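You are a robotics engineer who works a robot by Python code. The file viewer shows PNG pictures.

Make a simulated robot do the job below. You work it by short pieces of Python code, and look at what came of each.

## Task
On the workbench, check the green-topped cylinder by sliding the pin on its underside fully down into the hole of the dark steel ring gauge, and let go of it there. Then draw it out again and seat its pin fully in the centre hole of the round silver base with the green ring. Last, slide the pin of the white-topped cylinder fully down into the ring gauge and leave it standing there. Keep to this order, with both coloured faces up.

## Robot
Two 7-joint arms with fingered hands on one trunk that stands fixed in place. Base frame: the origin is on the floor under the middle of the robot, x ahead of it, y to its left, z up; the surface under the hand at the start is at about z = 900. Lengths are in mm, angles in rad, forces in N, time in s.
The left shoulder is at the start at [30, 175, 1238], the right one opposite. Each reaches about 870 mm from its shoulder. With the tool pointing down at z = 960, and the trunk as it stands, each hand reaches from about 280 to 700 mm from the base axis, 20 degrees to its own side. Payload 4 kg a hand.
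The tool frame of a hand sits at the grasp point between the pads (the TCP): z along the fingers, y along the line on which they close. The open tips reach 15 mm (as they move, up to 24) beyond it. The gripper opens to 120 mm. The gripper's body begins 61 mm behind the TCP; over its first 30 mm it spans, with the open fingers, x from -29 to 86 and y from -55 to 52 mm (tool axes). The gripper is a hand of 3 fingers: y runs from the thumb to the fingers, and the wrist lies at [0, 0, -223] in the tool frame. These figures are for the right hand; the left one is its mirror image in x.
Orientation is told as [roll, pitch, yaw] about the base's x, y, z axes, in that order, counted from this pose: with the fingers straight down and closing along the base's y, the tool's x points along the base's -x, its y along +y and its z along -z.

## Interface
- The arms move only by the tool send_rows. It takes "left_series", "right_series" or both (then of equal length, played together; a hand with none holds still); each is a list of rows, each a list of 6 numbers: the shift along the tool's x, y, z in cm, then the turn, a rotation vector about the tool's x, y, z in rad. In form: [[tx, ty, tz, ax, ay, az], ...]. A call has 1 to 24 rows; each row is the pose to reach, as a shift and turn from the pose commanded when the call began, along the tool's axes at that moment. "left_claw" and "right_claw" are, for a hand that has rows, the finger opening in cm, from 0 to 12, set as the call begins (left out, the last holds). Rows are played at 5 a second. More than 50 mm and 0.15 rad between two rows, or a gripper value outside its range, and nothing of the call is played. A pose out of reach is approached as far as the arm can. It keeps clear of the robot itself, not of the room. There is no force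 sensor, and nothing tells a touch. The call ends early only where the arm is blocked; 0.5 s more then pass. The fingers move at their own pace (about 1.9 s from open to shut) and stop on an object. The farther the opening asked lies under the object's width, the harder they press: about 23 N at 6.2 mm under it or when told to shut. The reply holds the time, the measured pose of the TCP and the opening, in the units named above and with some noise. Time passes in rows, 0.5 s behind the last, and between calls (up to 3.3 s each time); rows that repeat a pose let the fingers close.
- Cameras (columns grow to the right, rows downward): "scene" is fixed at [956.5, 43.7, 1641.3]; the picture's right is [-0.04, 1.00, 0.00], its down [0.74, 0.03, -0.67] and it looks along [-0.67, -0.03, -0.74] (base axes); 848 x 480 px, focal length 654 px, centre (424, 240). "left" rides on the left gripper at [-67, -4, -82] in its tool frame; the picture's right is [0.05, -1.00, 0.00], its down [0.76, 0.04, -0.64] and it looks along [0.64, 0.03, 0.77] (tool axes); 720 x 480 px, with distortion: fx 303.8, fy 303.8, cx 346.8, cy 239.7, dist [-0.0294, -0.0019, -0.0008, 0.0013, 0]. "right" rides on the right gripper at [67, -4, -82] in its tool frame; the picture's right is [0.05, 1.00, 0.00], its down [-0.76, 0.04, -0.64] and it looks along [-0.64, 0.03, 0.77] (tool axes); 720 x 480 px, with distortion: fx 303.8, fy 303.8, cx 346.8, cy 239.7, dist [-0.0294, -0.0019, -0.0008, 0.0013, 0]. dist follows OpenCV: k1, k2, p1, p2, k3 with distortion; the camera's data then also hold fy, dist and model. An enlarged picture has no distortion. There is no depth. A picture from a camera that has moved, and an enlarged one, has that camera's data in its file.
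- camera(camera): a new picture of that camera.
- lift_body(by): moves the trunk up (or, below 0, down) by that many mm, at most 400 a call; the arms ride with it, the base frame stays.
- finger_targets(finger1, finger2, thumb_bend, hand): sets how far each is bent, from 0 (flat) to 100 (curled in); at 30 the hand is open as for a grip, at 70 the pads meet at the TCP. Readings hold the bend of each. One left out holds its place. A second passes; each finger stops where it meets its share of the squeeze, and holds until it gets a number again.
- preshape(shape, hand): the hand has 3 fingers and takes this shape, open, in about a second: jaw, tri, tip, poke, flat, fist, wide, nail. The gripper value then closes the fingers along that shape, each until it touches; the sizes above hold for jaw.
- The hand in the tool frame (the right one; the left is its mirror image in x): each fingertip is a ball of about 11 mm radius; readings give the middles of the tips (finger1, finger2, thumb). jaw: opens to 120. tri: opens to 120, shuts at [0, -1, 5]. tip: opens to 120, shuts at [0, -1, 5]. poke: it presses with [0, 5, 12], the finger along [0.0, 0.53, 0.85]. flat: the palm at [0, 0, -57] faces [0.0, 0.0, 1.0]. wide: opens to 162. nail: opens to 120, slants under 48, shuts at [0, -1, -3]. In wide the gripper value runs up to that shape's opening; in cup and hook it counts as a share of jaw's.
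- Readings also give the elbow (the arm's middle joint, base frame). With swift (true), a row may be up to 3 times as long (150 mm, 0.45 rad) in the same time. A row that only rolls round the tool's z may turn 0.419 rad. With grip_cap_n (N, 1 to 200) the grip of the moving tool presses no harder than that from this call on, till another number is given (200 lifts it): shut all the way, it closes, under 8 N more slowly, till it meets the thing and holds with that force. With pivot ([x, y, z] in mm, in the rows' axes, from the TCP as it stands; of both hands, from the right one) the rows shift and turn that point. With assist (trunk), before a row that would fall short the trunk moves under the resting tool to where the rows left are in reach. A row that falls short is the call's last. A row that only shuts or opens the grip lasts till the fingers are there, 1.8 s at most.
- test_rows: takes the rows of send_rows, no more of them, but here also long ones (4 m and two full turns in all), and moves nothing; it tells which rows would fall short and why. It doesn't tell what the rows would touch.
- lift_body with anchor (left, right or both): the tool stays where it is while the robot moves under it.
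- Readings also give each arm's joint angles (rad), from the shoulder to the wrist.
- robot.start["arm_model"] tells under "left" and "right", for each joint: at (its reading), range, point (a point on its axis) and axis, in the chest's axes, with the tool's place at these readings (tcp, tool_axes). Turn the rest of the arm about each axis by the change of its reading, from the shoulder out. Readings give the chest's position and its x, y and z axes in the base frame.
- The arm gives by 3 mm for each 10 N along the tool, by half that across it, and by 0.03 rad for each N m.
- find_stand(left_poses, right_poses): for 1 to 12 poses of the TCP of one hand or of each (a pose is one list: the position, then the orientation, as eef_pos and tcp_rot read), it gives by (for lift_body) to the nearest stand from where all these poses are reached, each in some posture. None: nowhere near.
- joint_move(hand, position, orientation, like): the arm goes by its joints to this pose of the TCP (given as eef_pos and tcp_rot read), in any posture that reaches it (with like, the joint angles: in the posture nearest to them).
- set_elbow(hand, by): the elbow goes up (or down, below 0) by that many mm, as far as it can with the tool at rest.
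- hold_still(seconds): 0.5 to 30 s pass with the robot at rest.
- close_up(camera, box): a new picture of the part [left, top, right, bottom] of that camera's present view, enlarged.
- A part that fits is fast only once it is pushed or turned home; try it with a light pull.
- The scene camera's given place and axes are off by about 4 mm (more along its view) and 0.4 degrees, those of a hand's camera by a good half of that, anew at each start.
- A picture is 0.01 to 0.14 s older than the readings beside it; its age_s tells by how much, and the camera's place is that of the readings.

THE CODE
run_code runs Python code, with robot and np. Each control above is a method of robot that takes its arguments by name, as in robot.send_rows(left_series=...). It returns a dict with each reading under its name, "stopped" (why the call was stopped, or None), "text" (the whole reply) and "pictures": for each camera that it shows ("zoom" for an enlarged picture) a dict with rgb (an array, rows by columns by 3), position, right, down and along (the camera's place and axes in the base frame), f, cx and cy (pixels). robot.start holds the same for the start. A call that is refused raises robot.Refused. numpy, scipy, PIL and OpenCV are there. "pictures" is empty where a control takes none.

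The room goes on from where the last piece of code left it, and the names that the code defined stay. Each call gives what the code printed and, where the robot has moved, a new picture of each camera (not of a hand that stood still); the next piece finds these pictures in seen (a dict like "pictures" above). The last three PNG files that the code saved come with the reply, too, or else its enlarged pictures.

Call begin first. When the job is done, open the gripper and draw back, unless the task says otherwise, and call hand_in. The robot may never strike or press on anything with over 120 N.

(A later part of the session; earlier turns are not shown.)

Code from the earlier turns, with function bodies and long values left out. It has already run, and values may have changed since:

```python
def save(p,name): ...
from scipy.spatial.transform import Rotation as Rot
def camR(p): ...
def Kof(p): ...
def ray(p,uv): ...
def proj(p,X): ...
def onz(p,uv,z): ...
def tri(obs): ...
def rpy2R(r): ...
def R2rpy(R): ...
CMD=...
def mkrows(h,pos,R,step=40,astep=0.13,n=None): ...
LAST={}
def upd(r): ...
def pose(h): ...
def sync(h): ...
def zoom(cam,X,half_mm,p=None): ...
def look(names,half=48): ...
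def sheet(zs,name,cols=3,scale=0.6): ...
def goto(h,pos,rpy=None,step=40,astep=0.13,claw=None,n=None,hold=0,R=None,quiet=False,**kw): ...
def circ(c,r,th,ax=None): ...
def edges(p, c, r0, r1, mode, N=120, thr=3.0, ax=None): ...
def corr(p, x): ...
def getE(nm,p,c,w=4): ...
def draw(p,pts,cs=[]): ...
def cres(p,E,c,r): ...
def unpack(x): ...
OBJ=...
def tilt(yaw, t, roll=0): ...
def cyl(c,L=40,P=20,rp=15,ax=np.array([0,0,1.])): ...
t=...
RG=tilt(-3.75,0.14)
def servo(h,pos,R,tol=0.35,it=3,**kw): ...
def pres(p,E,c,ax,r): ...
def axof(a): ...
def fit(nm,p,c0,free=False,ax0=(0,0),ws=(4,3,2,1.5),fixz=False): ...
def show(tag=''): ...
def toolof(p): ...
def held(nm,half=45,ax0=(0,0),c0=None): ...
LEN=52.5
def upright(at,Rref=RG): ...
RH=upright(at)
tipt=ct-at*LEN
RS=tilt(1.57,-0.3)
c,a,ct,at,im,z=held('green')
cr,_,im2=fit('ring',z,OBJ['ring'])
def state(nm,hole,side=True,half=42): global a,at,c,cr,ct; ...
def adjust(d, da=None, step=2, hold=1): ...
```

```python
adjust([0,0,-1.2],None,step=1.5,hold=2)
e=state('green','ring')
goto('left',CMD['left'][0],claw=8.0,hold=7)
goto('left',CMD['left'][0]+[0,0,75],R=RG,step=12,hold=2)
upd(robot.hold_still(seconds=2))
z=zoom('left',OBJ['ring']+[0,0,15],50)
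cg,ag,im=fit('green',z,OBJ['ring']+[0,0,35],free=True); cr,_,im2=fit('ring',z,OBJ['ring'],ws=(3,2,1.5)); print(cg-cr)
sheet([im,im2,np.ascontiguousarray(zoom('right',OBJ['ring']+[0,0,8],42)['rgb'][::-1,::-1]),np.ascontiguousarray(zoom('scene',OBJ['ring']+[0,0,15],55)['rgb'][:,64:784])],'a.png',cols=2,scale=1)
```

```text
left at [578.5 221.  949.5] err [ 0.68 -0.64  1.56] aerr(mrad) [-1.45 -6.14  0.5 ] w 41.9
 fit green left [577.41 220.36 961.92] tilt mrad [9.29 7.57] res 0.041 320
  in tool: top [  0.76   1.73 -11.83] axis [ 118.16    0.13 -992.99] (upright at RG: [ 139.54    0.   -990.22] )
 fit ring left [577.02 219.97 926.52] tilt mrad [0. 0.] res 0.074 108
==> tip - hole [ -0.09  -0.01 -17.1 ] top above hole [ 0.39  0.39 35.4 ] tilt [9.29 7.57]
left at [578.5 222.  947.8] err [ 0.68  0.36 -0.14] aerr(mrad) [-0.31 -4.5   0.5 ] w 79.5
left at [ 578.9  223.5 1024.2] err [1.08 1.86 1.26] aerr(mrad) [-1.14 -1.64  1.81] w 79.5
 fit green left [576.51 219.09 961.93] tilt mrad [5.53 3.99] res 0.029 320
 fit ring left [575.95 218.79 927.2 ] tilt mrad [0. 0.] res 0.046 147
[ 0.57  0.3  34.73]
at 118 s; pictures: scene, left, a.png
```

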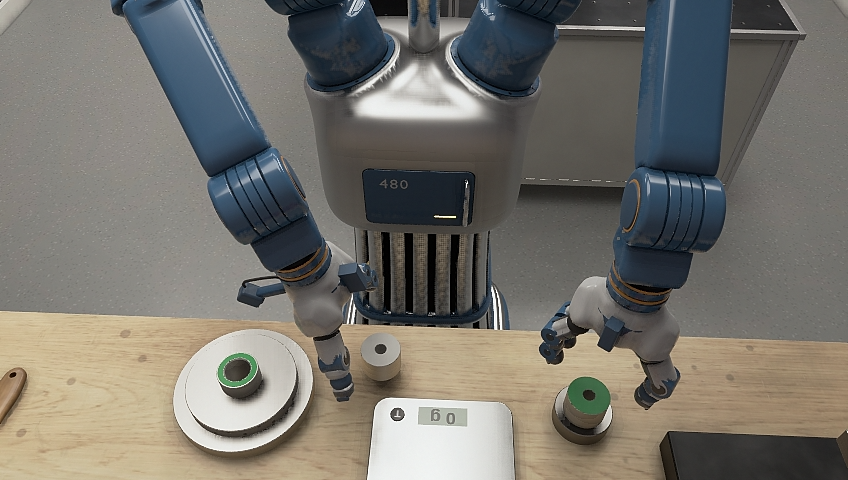

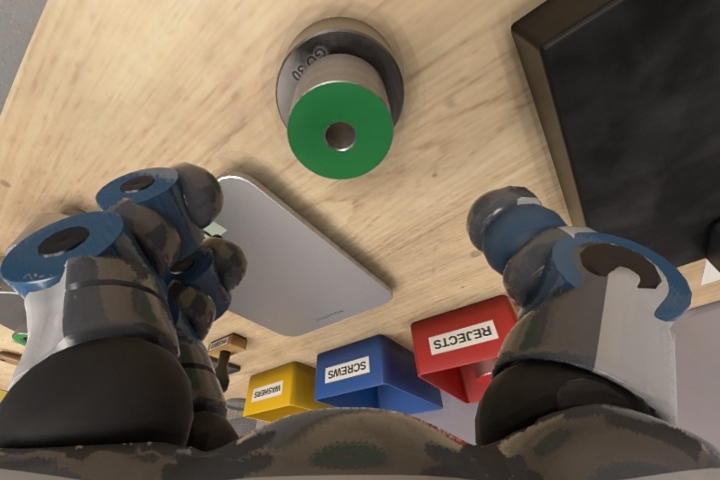

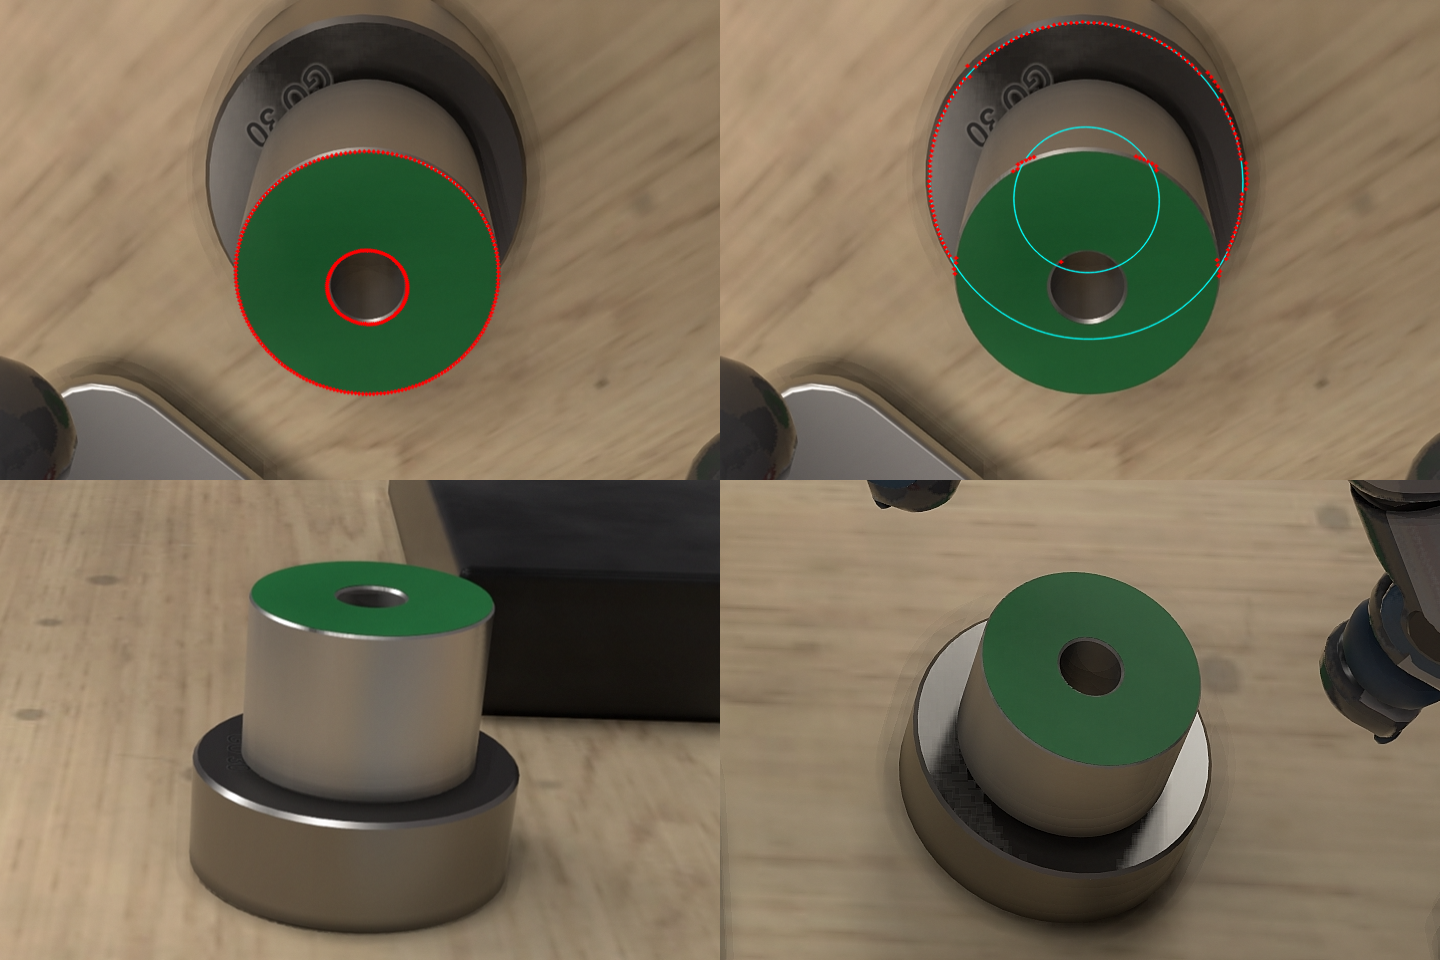

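```python
OBJ['ring']=np.array([576.1,219.4,926.9])
G=np.array([-0.7,1.5,3.8])
tgt=cg-[0,0,15]-RG@G
goto('left',tgt+[0,0,4],R=RG,step=12,hold=2)
def relgrip(nm,c0):
    z=zoom('left',c0,45); cc,_,im=fit(nm,z,c0); pt,Rt=toolof(z)
    d=cc-[0,0,15]-(pt+Rt@G); print('grip offset',d); return d
d=relgrip('green',cg)
goto('left',CMD['left'][0]+d*[0.7,0.7,1],step=2,hold=2)
d=relgrip('green',cg)
r=goto('left',CMD['left'][0],claw=5.8,hold=4)
r=goto('left',CMD['left'][0],claw=3.0,hold=8); print(r['left_fingertips'],r['left_bend'])
e=state('green','ring')
adjust([0,0,6],None,step=1.5)
e=state('green','ring')
```

```text
left at [578.3 220.4 957.1] err [0.79 0.18 2.31] aerr(mrad) [-1.14 -1.64  1.81] w 79.5
 fit green left [575.65 219.3  961.09] tilt mrad [0. 0.] res 0.07 320
grip offset [-0.5   0.59 -4.99]
left at [578.  220.4 950.6] err [ 0.85 -0.23  0.79] aerr(mrad) [-1.71 -2.46  1.81] w 79.5
 fit green left [576.47 219.48 961.37] tilt mrad [0. 0.] res 0.068 320
grip offset [-0.37 -0.18 -0.09]
left at [578.  220.4 950.6] err [ 0.85 -0.23  0.79] aerr(mrad) [-1.14 -1.64  1.81] w 57.1
left at [579.  221.5 950.2] err [1.85 0.87 0.39] aerr(mrad) [-1.14 -1.64  1.81] w 42.0
[[-16.0, 32.0, 3.4], [15.6, 30.1, 3.9], [-0.2, -31.3, 1.6]] [56.0, 58.0, 56.0]
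 fit green left [575.73 220.44 962.18] tilt mrad [-15.56  -4.51] res 0.049 320
  in tool: top [  0.52   2.36 -12.39] axis [ 132.03   13.99 -991.15] (upright at RG: [ 139.54    0.   -990.22] )
 fit ring left [576.32 220.04 926.24] tilt mrad [0. 0.] res 0.09 113
==> tip - hole [  0.23   0.64 -16.55] top above hole [-0.58  0.41 35.94] tilt [-15.56  -4.51]
left at [575.3 221.8 954.8] err [-1.85  1.17 -1.01] aerr(mrad) [-1.14 -1.64  1.81] w 42.0
 fit green left [574.08 219.25 967.59] tilt mrad [-20.9   -1.57] res 0.05 320
  in tool: top [  0.49   2.25 -12.39] axis [ 126.46   13.06 -991.89] (upright at RG: [ 139.54    0.   -990.22] )
 fit ring left [575.87 219.28 926.63] tilt mrad [0. 0.] res 0.05 119
==> tip - hole [ -0.69   0.05 -11.53] top above hole [-1.79 -0.03 40.96] tilt [-20.9   -1.57]
at 127 s; pictures: scene, left, a.png
```

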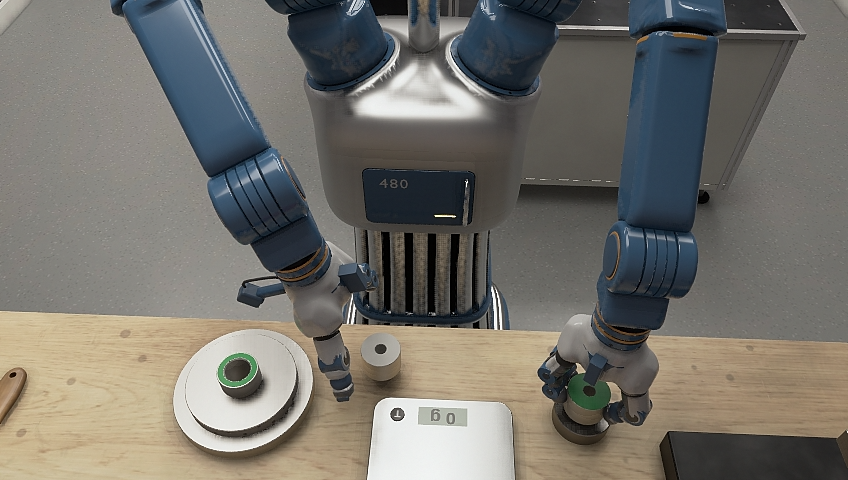

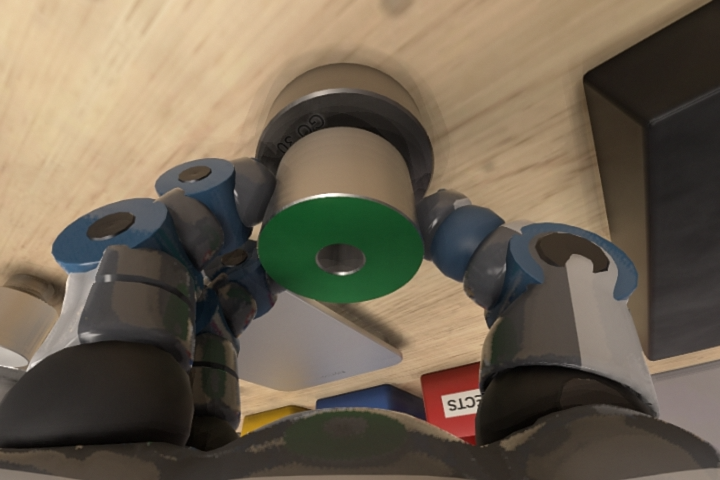

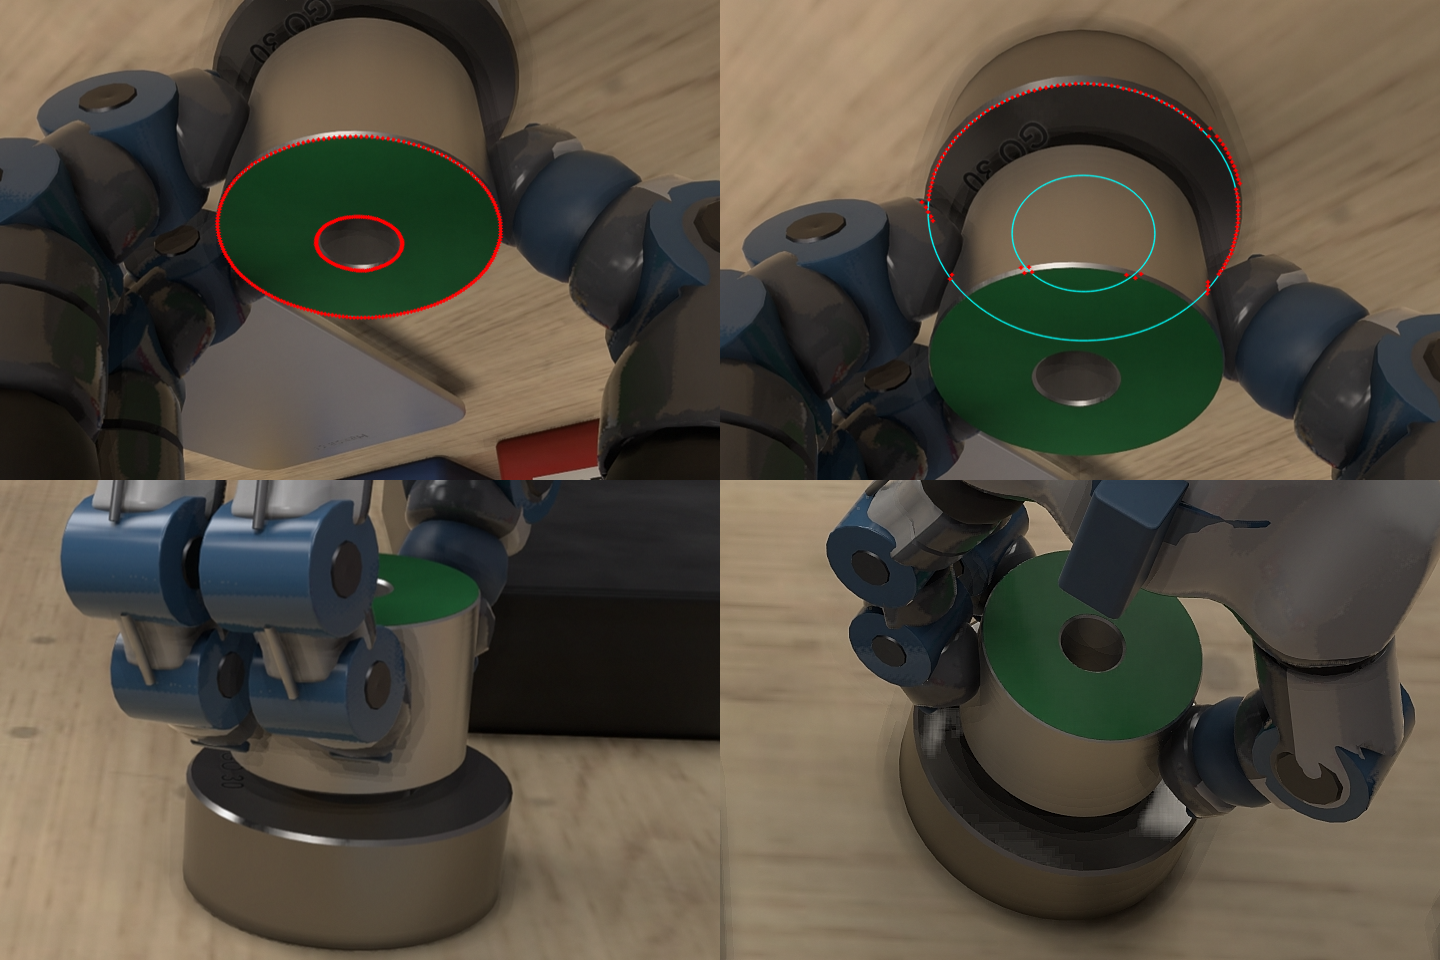

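```python
adjust([0.4,0,7],a*0.8,step=1.5)
e=state('green','ring')
adjust([0,0,14],None,step=2)
e=state('green','ring')
```

```text
left at [577.3 221.5 963.3] err [-0.92  0.81  0.52] aerr(mrad) [-1.9   1.31 -0.9 ] w 42.0
 fit green left [576.22 219.6  974.3 ] tilt mrad [-3.    1.01] res 0.05 320
  in tool: top [  0.49   2.21 -12.37] axis [ 124.59   11.96 -992.14] (upright at RG: [ 139.54    0.   -990.22] )
 fit ring left [576.04 219.27 925.85] tilt mrad [0. 0.] res 0.078 146
==> tip - hole [ 0.33  0.28 -4.06] top above hole [ 0.18  0.33 48.44] tilt [-3.    1.01]
left at [578.1 221.5 976.9] err [-0.12  0.81  0.12] aerr(mrad) [-1.9   1.31 -0.9 ] w 42.0
 fit green left [575.34 220.07 987.67] tilt mrad [-3.06  2.01] res 0.05 320
  in tool: top [  0.55   2.09 -12.35] axis [ 122.59   11.08 -992.39] (upright at RG: [ 139.54    0.   -990.22] )
 fit ring left [575.13 219.67 925.65] tilt mrad [0. 0.] res 0.08 179
==> tip - hole [0.37 0.3  9.52] top above hole [ 0.21  0.4  62.02] tilt [-3.06  2.01]
at 130 s; pictures: scene, left, a.png
```

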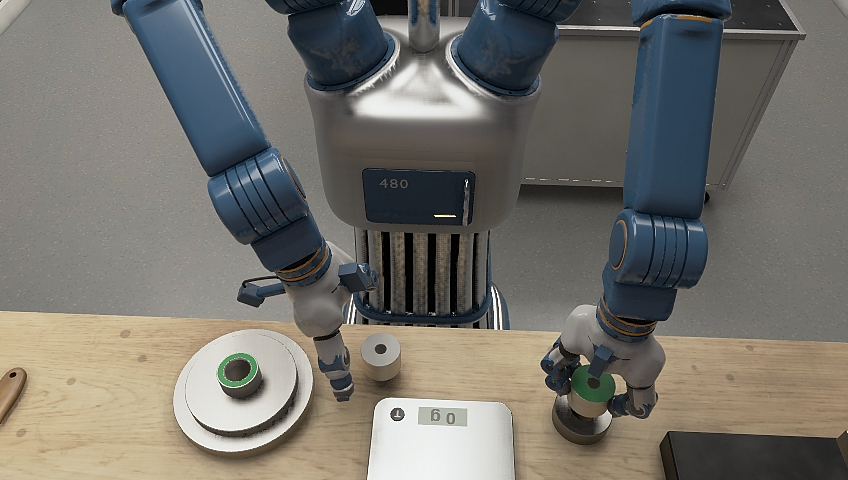

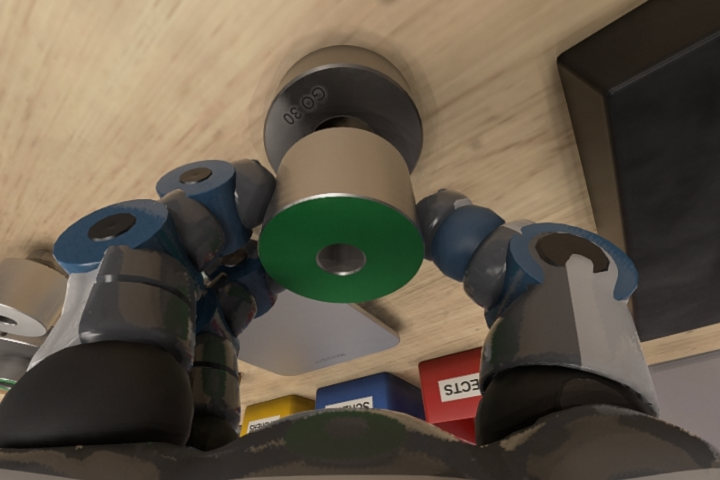

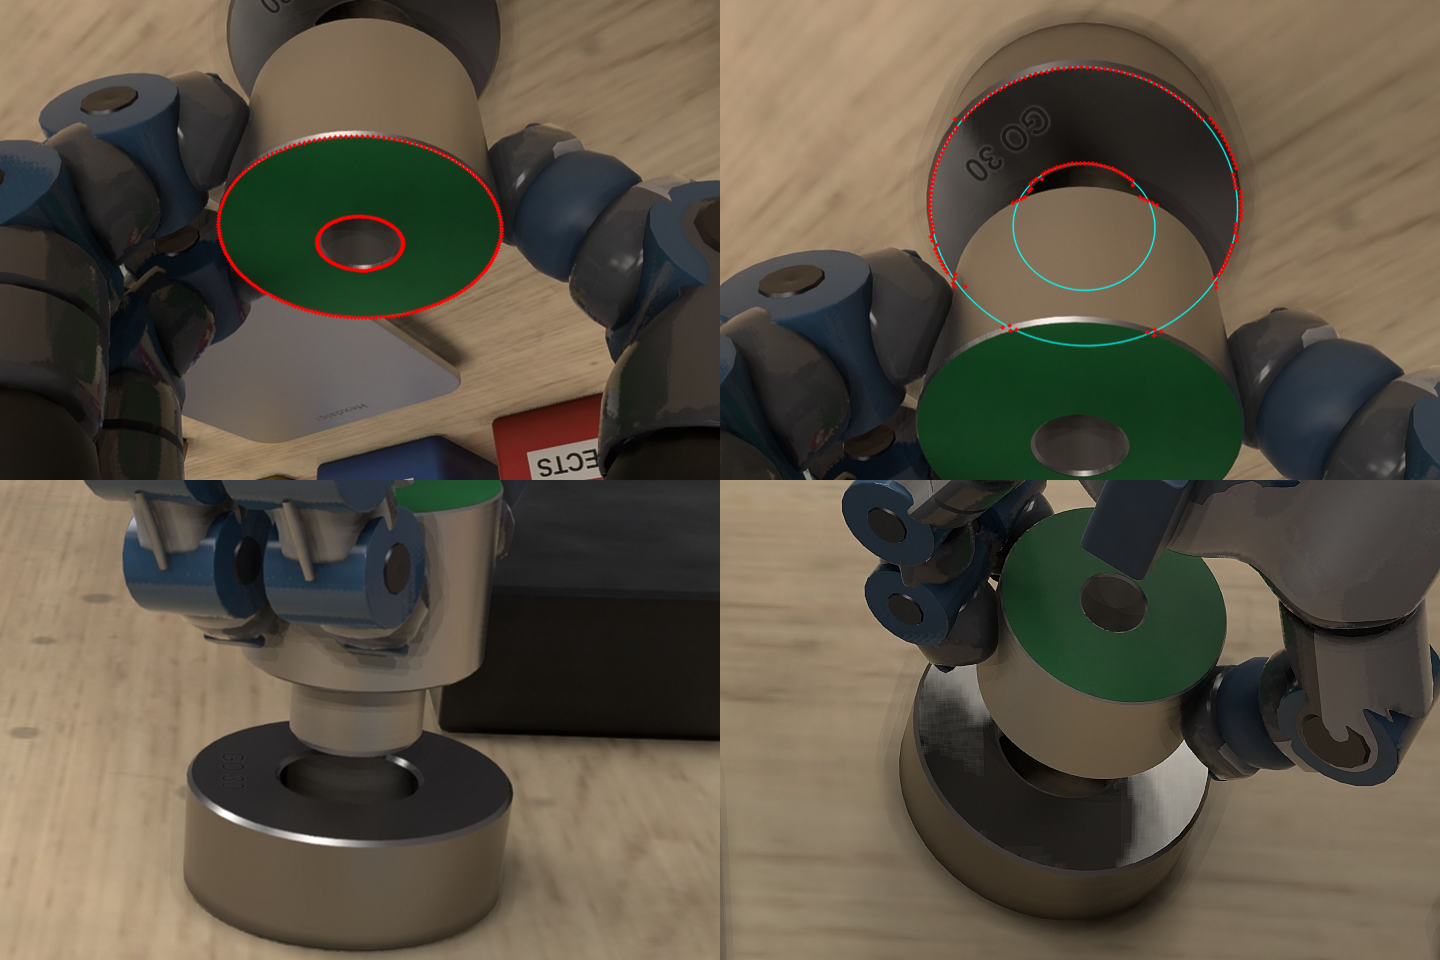

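```python
goto('right',(540,-100,1080),R=RS)
goto('right',(545,-440,1080),R=RS)
goto('right',(545,-440,1040),R=RS)
RH=upright(at); tipt=ct-at*LEN
goto('left',CMD['left'][0]+[0,0,80],step=15)
T=OBJ['base']+[0,0,55]-RH@tipt
t=robot.test_rows(left_series=mkrows('left',T,RH,step=25)); print(t['text'])
if 'every row' in t['text']:
    goto('left',T,R=RH,step=25,hold=2)
    print(LAST['left_joint angles'],LAST['chest position'])
    e=state('green','base')
```

```text
right at [ 539.8 -100.6 1082.4] err [-0.2 -0.6  2.4] aerr(mrad) [ 2.   -0.96  0.7 ] w 119.8
right at [ 539.5 -392.2 1077.9] err [-5.5 47.8 -2.1] aerr(mrad) [ 5.03  4.75 -7.51] w 119.8
Traceback (most recent call last):
  File "code25", line 3, in <module>
    goto('right',(545,-440,1080),R=RS)
    ~~~~^^^^^^^^^^^^^^^^^^^^^^^^^^^^^^
  File "code7", line 22, in goto
    sync(h); raise RuntimeError(str(r['stopped'])+r['text'])
             ^^^^^^^^^^^^^^^^^^^^^^^^^^^^^^^^^^^^^^^^^^^^^^^
RuntimeError: Nonetime_s: 135.1
left_eef_pos: [578.4, 221.6, 979.0]
left_tcp_rot: [0.011, 0.128, 2.534]
left_gripper_width: 41.0
left_shape: jaw
left_bend: [56.0, 58.0, 57.0]
left_fingertips: [[-15.1, 30.9, 4.6], [14.9, 30.9, 4.4], [-0.3, -31.4, 3.0]]
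left_joint angles: [0.023, 0.852, -0.147, 1.435, -0.213, 0.74, -2.161]
left_elbow: [307.3, 252.9, 1378.8]
right_eef_pos: [539.5, -392.2, 1077.9]
right_tcp_rot: [0.005, -0.305, 1.561]
right_gripper_width: 119.8
right_shape: jaw
right_bend: [30.0, 30.0, 30.0]
right_fingertips: [[14.7, 70.8, 4.9], [-14.8, 70.1, 5.7], [-0.4, -72.6, 3.0]]
right_joint angles: [0.949, 1.325, 1.773, 1.045, -1.499, 1.873, -3.007]
right_elbow: [246.3, -430.1, 1199.8]
right hand out of reach, approached as far as the arm can: row 8 (row 8: joint 7 at its end (1 is at the shoulder); short by 9.0 mm and 0.0 rad)
right joints allow a turn about the tool's z of: [5.934, 0.0]
trunk travel left (down, up): [-265.0, 275.0]
chest position: [-0.5, -0.2, 1201.9]
chest axes: [[1.0, 0.0001, -0.0007], [-0.0001, 1.0, 0.0001], [0.0007, -0.0001, 1.0]]
at 135 s; pictures: scene, right
```

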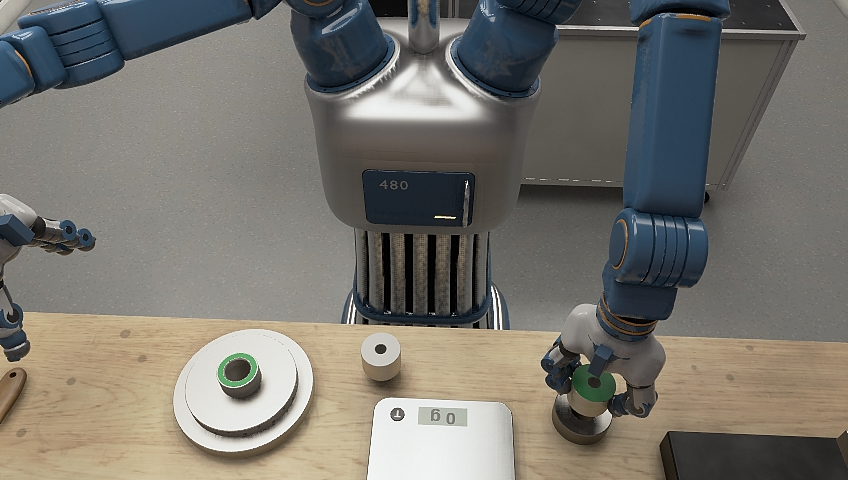

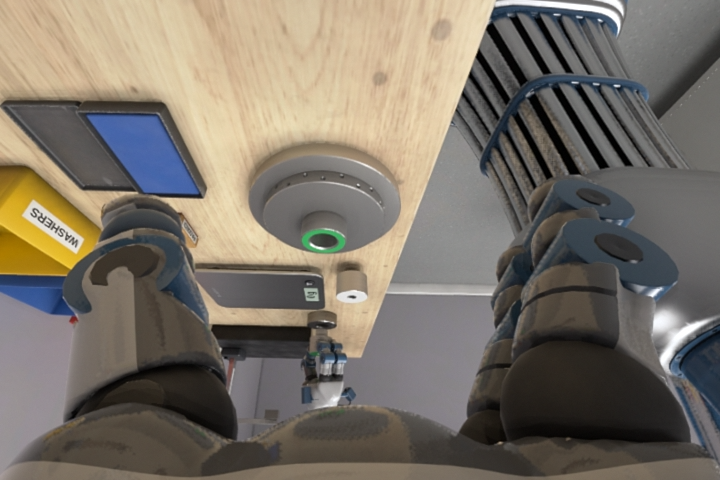

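```python
RS2=tilt(1.15,-0.3)
t=robot.test_rows(right_series=mkrows('right',(480,-400,1020),RS2,step=20)); print(t['text'])
if 'every row' in t['text']: goto('right',(480,-400,1020),R=RS2,step=20)
print(LAST['right_joint angles'],LAST['right_elbow'])
c,a,ct,at,im,z=held('green')
RH=upright(at); tipt=ct-at*LEN
goto('left',CMD['left'][0]+[0,0,80],step=15)
T=OBJ['base']+[0,0,55]-RH@tipt
t=robot.test_rows(left_series=mkrows('left',T,RH,step=25)); print(t['text'])
if 'every row' in t['text']:
    goto('left',T,R=RH,step=25,hold=2)
    print(LAST['left_joint angles'],LAST['chest position'])
    e=state('green','base')
```

```text
every row is in reach
right fingertips at the last pose, as now bent (base frame): [[413.0, -385.0, 1011.0], [425.0, -359.0, 1019.0], [549.0, -430.0, 1017.0]]
right at [ 483.4 -401.  1019.3] err [ 3.4 -1.  -0.7] aerr(mrad) [-4.43 -0.11  0.41] w 119.8
[1.293, 1.316, 1.674, 1.522, -1.428, 1.585, -2.496] [153.4, -487.5, 1178.3]
 fit green left [575.79 220.36 987.62] tilt mrad [ 7.63 18.5 ] res 0.051 320
  in tool: top [  0.36   1.52 -11.9 ] axis [ 120.87   -8.84 -992.63] (upright at RG: [ 139.54    0.   -990.22] )
left at [ 579.7  220.3 1056.6] err [ 1.48 -0.39 -0.18] aerr(mrad) [-2.47  0.49  0.1 ] w 41.0
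every row is in reach
left fingertips at the last pose, as now bent (base frame): [[532.0, -216.0, 1050.0], [558.0, -232.0, 1053.0], [580.0, -173.0, 1053.0]]
left at [ 562.7 -198.1 1055.5] err [ 1.15  1.35 -0.55] aerr(mrad) [1.08 3.11 1.87] w 41.4
[-0.653, 1.332, -0.093, 0.665, -0.216, 1.241, -1.489] [0.7, 0.5, 1198.5]
 fit green left [ 558.72 -200.86 1067.48] tilt mrad [-0.77 -6.36] res 0.071 320
  in tool: top [  0.3    1.58 -12.22] axis [ 120.89   -1.18 -992.67] (upright at RG: [ 139.54    0.   -990.22] )
 fit base left [ 558.94 -201.94  959.83] tilt mrad [0. 0.] res 0.024 235
==> tip - hole [-0.18  1.41 55.15] top above hole [ -0.22   1.07 107.65] tilt [-0.77 -6.36]
at 142 s; pictures: scene, right, left, a.png
```

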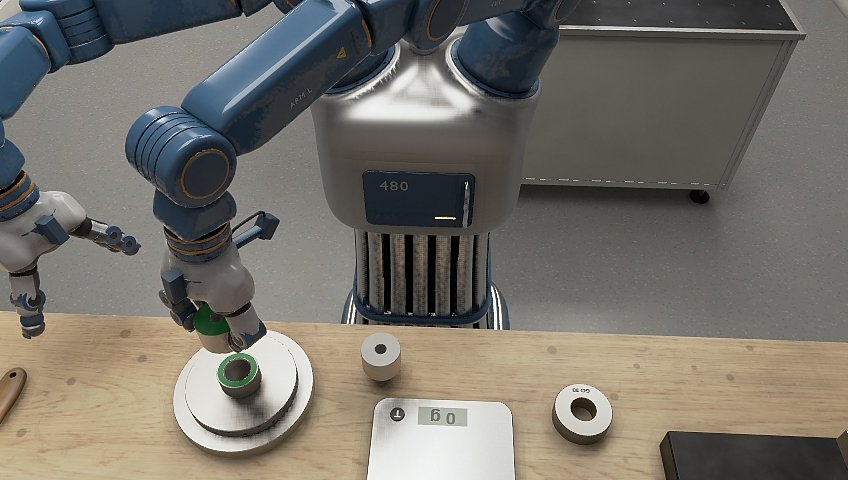

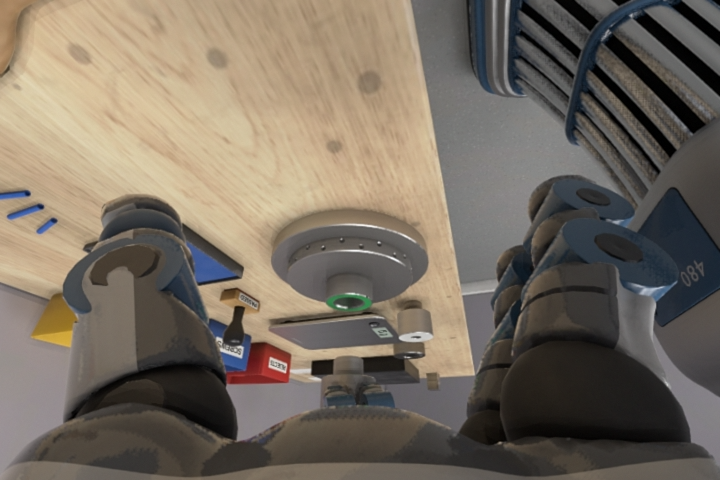

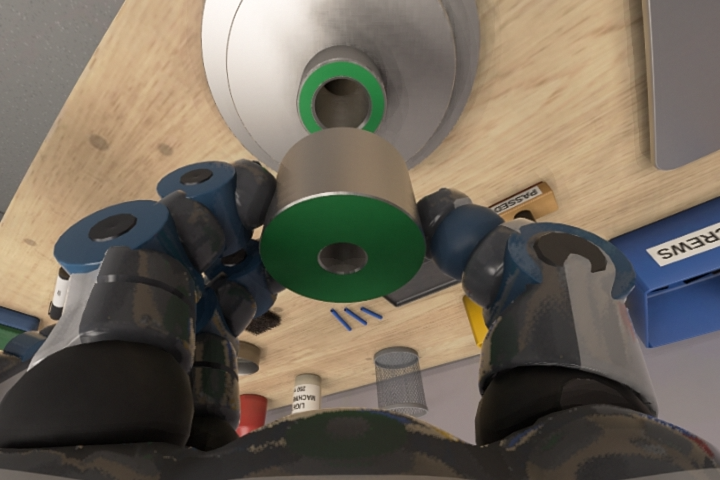

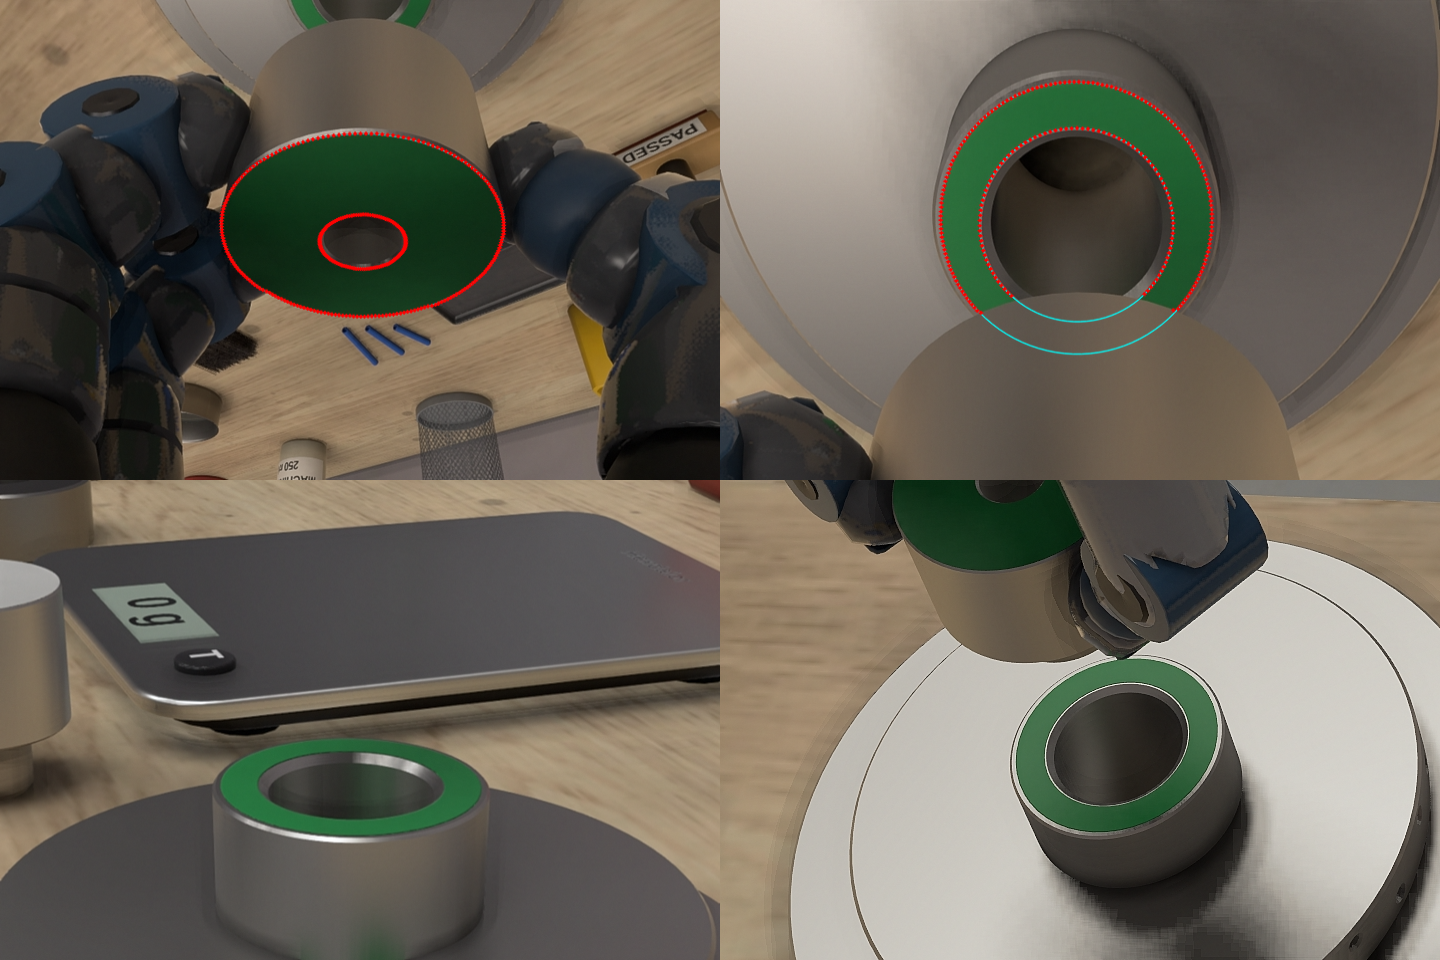

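```python
OBJ['base']=np.array([559.2,-201.2,960.0])
adjust([0.1,-0.9,-49],a*0.7,step=8,hold=2)
e=state('green','base')
```

```text
left at [ 562.1 -200.9 1006.2] err [ 0.43 -0.72 -0.85] aerr(mrad) [-1.64  2.7   0.13] w 41.4
 fit green left [ 560.18 -201.62 1019.12] tilt mrad [2.21 6.6 ] res 0.065 320
  in tool: top [  0.41   1.62 -12.02] axis [ 119.83   -8.7  -992.76] (upright at RG: [ 139.54    0.   -990.22] )
 fit base left [ 560.14 -200.34  961.05] tilt mrad [0. 0.] res 0.041 136
==> tip - hole [-0.08 -1.62  5.56] top above hole [ 0.03 -1.28 58.06] tilt [2.21 6.6 ]
at 144 s; pictures: scene, left, a.png
```

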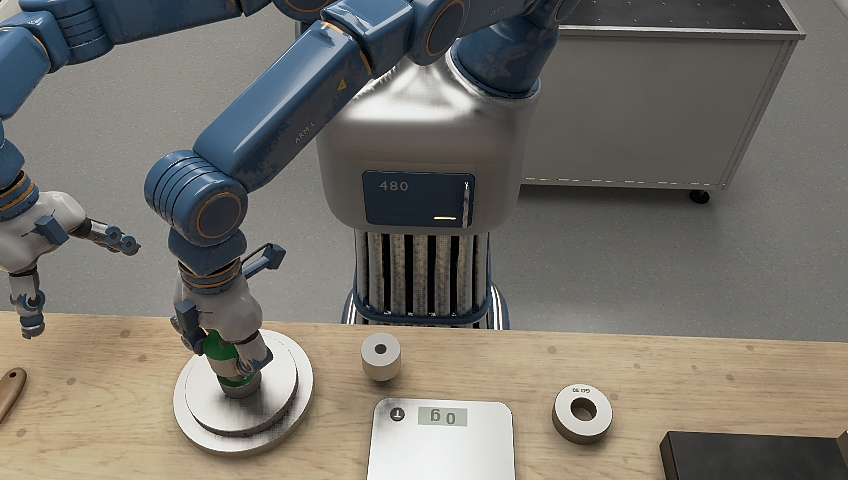

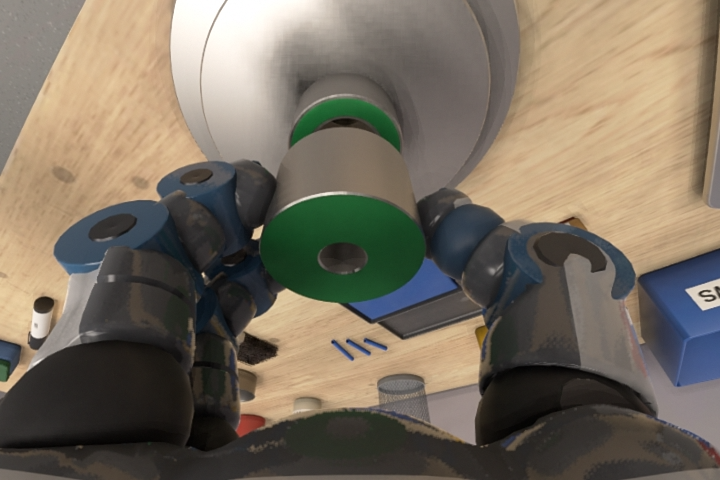

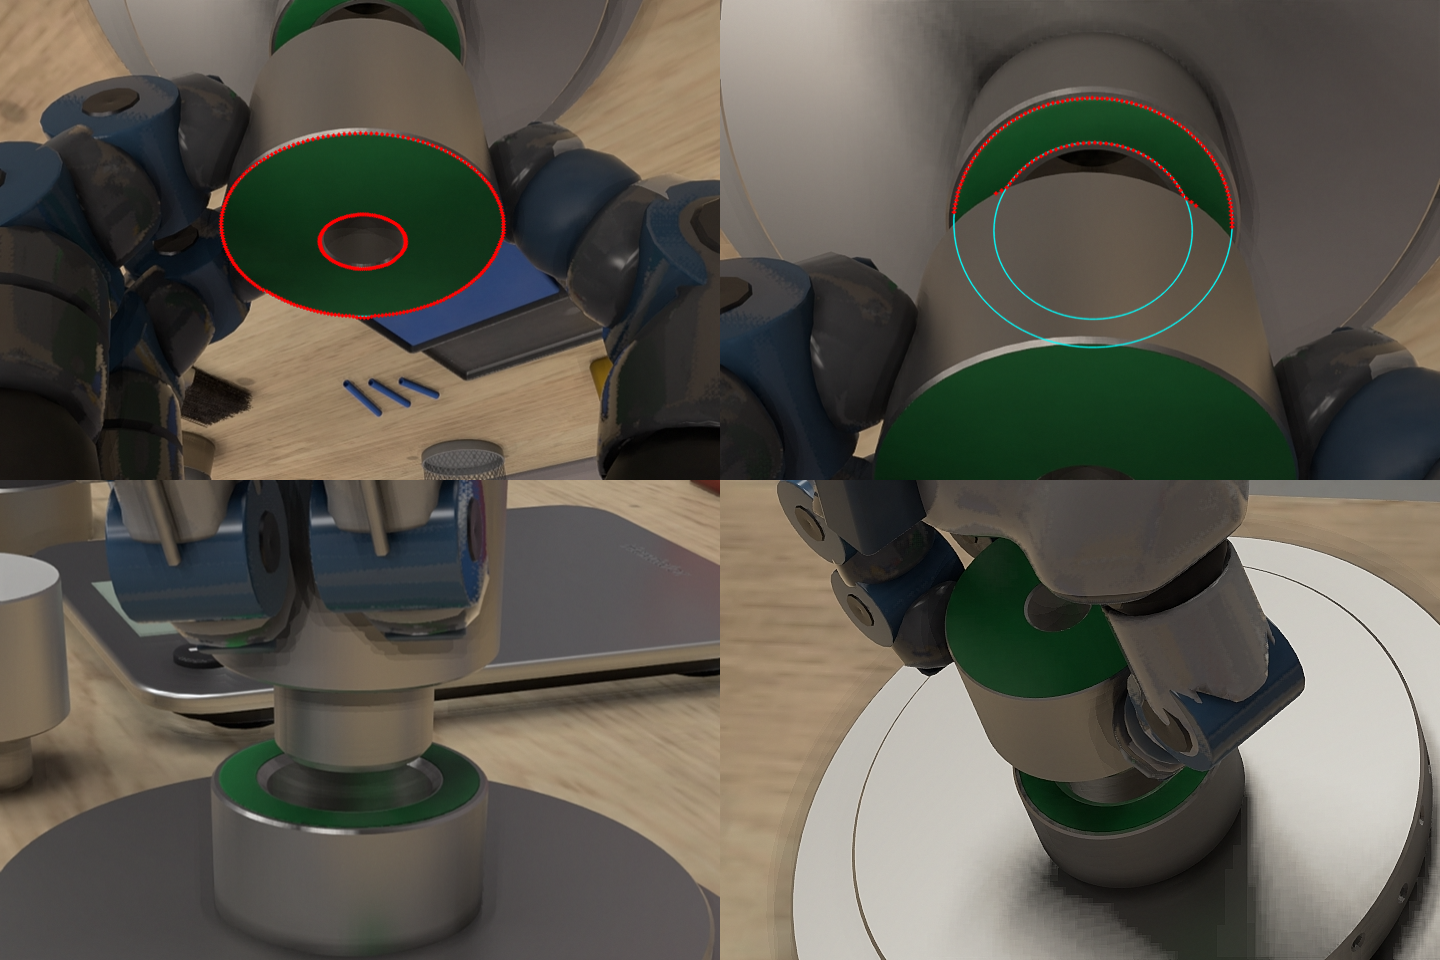

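```python
adjust([0.0,1.2,-3.5],None,step=1.2,hold=2)
e=state('green','base')
```

```text
left at [ 559.6 -198.6 1003.1] err [-2.07  0.38 -0.45] aerr(mrad) [-3.84  3.01  0.88] w 41.3
 fit green left [ 558.63 -199.55 1014.47] tilt mrad [7.33 1.09] res 0.069 320
  in tool: top [  0.49   1.74 -11.98] axis [ 128.16   -5.15 -991.74] (upright at RG: [ 139.54    0.   -990.22] )
 fit base left [ 559.33 -200.01  959.91] tilt mrad [0. 0.] res 0.03 109
==> tip - hole [-1.09  0.4   2.07] top above hole [-0.71  0.46 54.56] tilt [7.33 1.09]
at 146 s; pictures: scene, left, a.png
```

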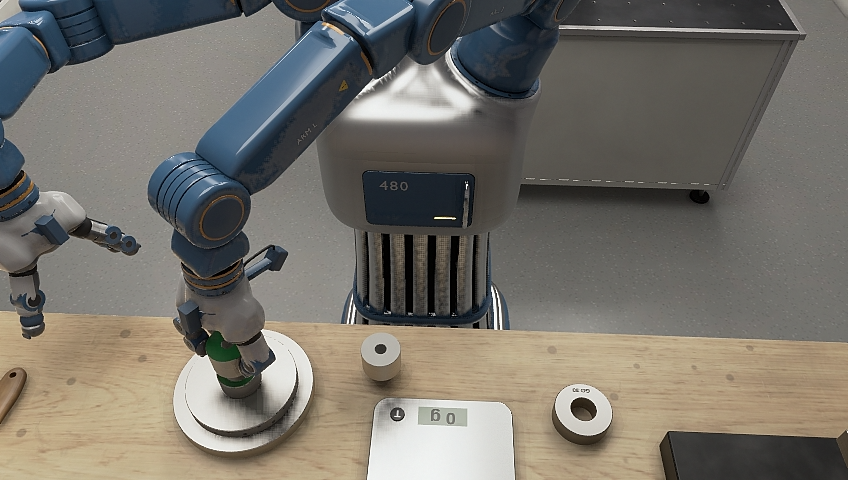

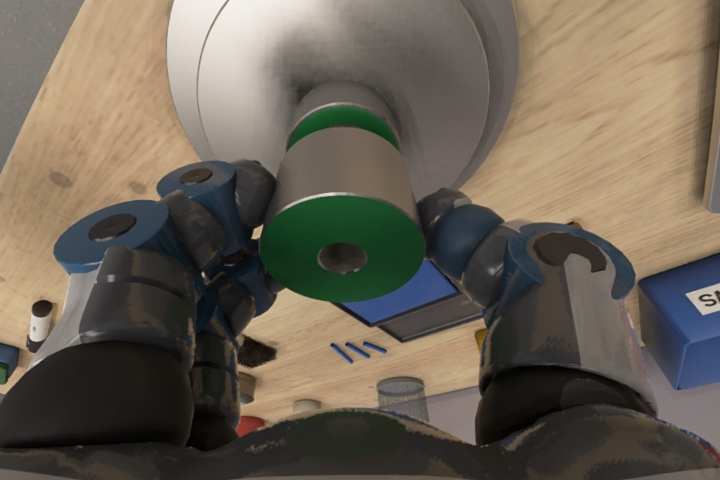

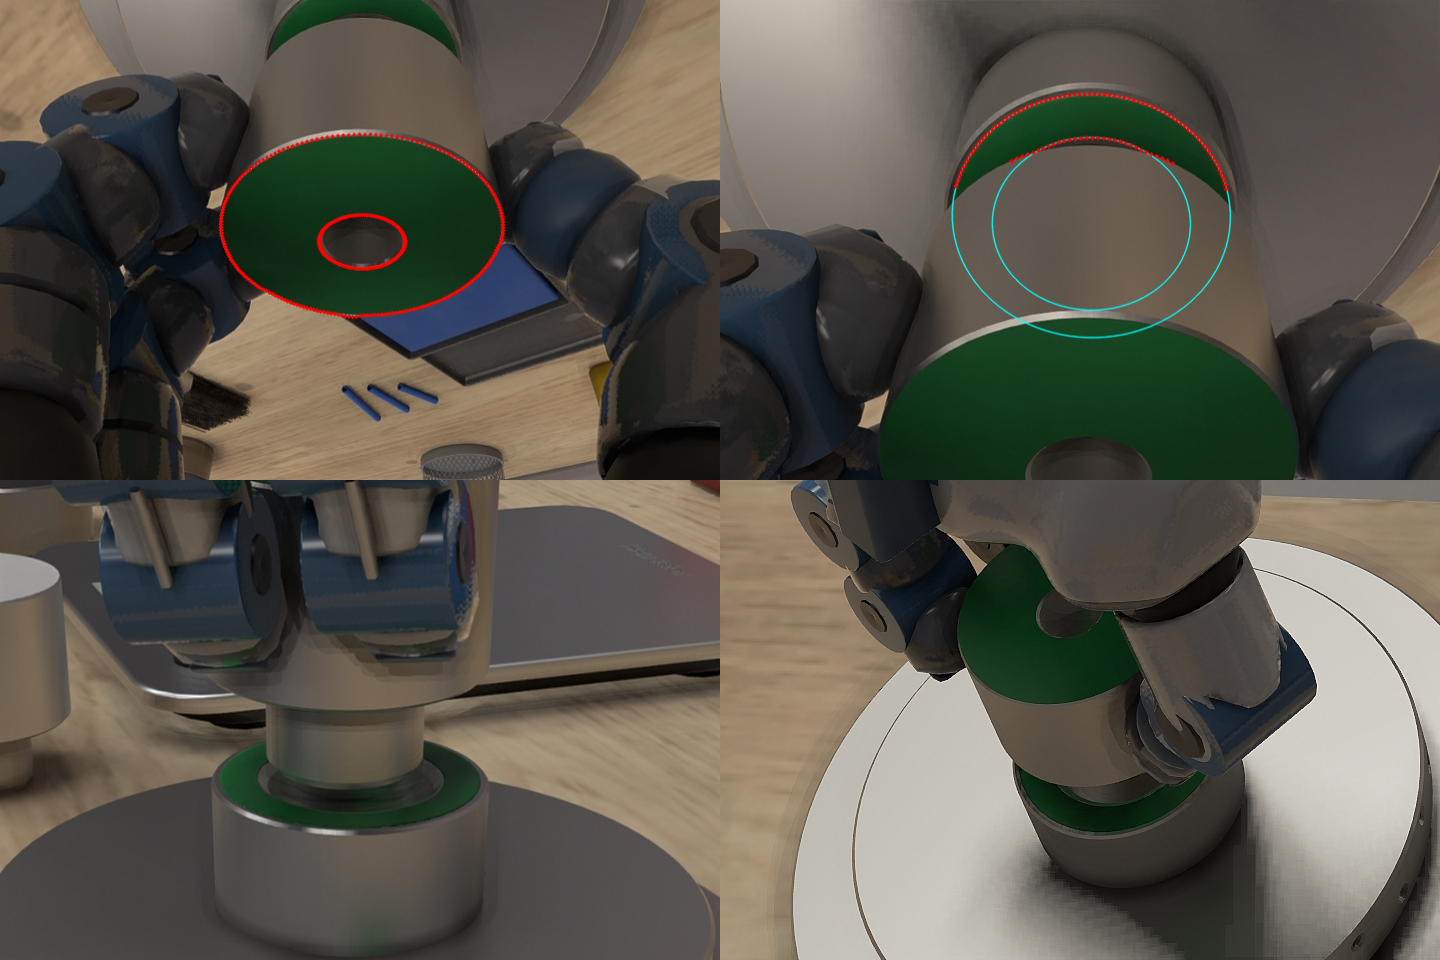

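```python
adjust([0.4,-0.2,-9],None,step=1.0,hold=2)
e=state('green','base')
```

```text
left at [ 563.4 -199.8  994.4] err [ 1.33 -0.62 -0.15] aerr(mrad) [-3.6   1.62  2.01] w 41.3
 fit green left [ 560.11 -199.75 1006.48] tilt mrad [ 8.35 -1.48] res 0.074 320
  in tool: top [  0.46   1.74 -12.04] axis [ 129.89   -4.33 -991.52] (upright at RG: [ 139.54    0.   -990.22] )
 fit base left [ 560.1  -200.02  960.39] tilt mrad [0. 0.] res 0.052 68
==> tip - hole [-0.43  0.34 -6.4 ] top above hole [ 0.01  0.26 46.1 ] tilt [ 8.35 -1.48]
at 148 s; pictures: scene, left, a.png
```

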